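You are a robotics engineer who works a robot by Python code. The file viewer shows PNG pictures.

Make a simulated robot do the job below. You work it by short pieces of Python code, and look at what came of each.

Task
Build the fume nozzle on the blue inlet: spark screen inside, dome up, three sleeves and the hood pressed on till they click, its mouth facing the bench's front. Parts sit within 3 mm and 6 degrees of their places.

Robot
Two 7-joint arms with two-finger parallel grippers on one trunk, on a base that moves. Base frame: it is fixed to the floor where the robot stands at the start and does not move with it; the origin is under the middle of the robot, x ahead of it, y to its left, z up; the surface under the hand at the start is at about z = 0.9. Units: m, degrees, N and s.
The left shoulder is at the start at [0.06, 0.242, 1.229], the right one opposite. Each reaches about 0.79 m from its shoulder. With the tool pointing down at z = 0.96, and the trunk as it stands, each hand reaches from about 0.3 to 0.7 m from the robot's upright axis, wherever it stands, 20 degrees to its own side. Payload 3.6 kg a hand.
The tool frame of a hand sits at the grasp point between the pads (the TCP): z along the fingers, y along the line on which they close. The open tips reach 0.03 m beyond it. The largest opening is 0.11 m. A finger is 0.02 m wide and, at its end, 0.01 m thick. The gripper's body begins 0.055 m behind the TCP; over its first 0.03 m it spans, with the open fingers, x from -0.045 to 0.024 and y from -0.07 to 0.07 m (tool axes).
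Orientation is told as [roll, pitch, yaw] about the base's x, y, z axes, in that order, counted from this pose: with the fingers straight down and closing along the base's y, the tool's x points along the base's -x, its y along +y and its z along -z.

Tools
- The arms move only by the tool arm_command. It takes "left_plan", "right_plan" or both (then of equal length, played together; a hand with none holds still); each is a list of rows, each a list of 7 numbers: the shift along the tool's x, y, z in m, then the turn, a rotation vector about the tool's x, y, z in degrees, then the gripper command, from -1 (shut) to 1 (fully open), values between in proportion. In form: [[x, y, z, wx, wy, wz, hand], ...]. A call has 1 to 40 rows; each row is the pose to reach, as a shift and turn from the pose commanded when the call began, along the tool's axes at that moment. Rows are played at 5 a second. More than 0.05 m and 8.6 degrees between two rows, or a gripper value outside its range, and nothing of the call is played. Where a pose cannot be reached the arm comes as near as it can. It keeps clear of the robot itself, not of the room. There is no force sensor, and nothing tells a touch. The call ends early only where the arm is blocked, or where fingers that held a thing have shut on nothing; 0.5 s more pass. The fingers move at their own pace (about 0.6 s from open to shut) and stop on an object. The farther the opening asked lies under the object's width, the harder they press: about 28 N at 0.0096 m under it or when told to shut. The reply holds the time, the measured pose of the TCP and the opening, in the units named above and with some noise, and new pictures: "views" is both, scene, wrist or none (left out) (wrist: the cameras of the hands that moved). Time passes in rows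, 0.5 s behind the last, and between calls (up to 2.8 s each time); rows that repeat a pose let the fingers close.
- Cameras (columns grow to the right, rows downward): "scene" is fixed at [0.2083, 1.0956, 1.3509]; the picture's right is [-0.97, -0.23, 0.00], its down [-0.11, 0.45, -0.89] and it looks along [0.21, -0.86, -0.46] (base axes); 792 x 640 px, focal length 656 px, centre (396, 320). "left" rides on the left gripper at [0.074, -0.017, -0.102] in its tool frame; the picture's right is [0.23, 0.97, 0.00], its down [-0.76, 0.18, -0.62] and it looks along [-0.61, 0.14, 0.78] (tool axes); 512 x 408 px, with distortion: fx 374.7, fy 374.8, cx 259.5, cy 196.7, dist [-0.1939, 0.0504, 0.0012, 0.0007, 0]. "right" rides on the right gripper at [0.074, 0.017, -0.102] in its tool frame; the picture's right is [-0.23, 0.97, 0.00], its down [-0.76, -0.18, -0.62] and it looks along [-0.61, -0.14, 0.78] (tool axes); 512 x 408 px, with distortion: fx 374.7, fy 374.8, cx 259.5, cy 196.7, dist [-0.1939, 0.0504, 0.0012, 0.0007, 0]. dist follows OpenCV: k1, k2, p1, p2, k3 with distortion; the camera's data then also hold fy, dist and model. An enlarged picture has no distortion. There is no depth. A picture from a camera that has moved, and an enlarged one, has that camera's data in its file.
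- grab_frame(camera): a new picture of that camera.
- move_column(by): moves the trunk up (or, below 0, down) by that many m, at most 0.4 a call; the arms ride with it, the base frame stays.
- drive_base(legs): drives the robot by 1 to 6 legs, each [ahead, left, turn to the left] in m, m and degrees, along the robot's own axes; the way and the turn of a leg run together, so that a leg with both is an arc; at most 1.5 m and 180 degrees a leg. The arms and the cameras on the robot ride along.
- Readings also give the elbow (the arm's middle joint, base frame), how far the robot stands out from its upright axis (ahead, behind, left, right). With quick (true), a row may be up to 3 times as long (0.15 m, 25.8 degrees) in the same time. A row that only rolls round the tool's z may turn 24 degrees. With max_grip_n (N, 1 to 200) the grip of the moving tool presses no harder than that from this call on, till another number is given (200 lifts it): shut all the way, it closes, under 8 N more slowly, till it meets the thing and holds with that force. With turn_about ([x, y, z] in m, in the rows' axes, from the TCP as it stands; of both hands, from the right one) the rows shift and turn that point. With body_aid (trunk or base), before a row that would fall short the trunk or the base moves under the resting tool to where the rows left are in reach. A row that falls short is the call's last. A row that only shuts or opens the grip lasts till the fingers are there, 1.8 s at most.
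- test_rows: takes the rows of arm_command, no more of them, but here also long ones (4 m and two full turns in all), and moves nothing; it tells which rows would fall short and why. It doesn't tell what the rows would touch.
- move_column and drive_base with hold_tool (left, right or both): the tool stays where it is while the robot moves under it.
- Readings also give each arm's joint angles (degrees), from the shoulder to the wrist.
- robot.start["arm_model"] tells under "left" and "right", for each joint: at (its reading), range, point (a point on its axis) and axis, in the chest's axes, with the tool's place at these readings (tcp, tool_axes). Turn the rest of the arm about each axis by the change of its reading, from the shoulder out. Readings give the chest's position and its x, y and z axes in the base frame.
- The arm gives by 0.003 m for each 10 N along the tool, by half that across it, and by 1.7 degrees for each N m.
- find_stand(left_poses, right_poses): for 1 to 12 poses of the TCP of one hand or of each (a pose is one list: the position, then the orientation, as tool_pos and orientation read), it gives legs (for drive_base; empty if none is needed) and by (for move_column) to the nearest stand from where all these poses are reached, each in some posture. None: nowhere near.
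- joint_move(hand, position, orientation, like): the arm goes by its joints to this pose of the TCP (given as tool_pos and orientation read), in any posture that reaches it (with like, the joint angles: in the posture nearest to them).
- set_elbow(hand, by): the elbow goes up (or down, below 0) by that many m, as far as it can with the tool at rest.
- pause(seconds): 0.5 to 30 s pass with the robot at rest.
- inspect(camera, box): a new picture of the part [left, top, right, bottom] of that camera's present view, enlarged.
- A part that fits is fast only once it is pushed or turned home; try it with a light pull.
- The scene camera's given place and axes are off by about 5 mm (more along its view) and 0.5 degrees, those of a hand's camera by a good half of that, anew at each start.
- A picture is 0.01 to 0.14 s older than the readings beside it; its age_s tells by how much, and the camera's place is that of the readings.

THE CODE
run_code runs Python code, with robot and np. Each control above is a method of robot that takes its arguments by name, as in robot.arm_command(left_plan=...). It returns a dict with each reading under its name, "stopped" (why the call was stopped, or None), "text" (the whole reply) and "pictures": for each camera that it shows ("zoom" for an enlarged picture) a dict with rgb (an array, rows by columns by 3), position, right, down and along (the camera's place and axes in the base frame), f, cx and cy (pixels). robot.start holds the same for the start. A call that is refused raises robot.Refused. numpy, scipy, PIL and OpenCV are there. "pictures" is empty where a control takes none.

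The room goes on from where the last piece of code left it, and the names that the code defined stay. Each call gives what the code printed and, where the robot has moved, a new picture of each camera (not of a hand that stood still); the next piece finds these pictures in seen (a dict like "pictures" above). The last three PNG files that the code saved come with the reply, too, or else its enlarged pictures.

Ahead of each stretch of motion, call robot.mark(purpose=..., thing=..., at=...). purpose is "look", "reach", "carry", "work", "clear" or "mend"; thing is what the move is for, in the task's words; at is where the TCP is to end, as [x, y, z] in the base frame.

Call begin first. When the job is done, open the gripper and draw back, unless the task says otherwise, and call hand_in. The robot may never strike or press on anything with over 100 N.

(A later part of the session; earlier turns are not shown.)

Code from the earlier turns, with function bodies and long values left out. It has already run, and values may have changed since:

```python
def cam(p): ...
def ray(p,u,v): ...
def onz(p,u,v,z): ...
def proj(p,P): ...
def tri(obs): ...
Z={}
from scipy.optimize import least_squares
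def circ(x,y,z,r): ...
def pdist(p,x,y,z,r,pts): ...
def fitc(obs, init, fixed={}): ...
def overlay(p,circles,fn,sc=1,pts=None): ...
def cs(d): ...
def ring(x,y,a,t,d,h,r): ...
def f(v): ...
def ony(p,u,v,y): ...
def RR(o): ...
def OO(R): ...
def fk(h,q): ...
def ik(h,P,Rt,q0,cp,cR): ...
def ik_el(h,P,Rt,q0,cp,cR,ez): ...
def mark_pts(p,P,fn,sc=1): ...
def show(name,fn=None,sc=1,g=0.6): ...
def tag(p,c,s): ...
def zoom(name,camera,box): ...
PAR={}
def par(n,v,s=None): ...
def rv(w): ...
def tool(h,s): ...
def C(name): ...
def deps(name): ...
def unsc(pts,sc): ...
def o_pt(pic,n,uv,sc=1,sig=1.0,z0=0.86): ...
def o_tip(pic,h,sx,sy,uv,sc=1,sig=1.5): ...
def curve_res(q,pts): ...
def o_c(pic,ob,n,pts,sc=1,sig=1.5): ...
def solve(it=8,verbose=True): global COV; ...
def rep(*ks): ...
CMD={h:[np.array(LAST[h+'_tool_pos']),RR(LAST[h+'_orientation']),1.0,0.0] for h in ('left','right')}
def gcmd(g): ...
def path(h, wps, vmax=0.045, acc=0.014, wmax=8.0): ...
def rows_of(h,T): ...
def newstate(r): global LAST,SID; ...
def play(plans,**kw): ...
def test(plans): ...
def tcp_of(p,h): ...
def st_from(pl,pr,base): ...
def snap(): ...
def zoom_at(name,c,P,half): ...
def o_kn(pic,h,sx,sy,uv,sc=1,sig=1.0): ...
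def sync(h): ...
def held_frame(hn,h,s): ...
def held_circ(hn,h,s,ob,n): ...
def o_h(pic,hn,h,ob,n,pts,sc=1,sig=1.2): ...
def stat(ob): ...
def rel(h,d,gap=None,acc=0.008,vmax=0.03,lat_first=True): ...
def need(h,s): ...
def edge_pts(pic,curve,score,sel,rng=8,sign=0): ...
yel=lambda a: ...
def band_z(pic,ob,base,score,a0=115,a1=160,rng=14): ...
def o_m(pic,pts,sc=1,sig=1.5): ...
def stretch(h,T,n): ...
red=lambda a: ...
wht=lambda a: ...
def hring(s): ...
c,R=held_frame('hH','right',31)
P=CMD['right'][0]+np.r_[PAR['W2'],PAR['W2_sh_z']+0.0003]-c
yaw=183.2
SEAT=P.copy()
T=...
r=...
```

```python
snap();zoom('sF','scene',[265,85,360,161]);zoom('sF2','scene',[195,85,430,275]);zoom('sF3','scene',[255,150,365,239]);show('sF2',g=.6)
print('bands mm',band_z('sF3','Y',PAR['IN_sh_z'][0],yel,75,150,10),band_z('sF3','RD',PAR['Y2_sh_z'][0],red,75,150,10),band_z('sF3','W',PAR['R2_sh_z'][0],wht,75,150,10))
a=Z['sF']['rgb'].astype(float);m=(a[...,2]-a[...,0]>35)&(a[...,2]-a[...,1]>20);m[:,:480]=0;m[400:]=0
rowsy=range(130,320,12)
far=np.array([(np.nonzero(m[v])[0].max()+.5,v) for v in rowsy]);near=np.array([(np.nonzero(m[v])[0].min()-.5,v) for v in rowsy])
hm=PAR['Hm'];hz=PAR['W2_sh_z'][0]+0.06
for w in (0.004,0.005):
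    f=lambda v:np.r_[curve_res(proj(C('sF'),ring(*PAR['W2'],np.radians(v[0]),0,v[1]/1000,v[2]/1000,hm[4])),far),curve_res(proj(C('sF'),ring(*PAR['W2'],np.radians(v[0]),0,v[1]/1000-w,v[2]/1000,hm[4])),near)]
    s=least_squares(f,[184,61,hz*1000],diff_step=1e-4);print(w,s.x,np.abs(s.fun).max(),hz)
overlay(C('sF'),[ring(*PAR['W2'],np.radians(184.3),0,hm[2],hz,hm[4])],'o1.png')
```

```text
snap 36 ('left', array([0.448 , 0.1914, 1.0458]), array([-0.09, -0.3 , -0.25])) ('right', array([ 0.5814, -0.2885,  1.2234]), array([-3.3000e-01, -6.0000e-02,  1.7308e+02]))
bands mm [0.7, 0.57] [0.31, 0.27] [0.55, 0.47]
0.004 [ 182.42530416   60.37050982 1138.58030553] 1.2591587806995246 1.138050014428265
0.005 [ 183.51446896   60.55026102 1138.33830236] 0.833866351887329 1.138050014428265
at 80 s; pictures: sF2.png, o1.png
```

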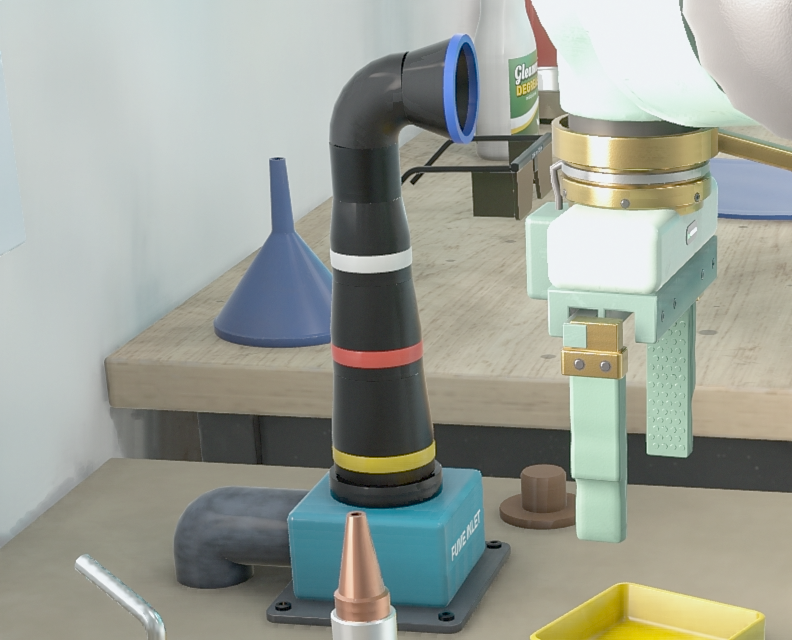

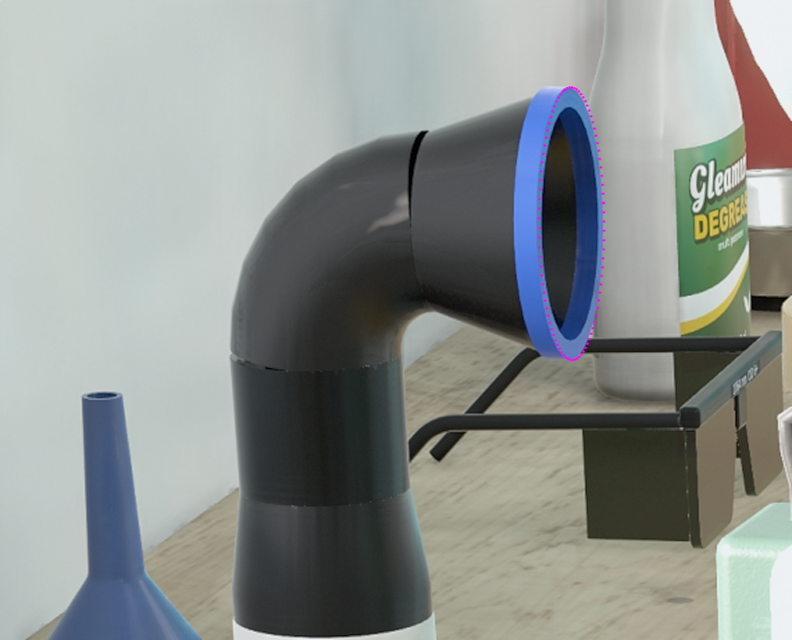

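Request:
hand_in()

```text
Handed in.
```

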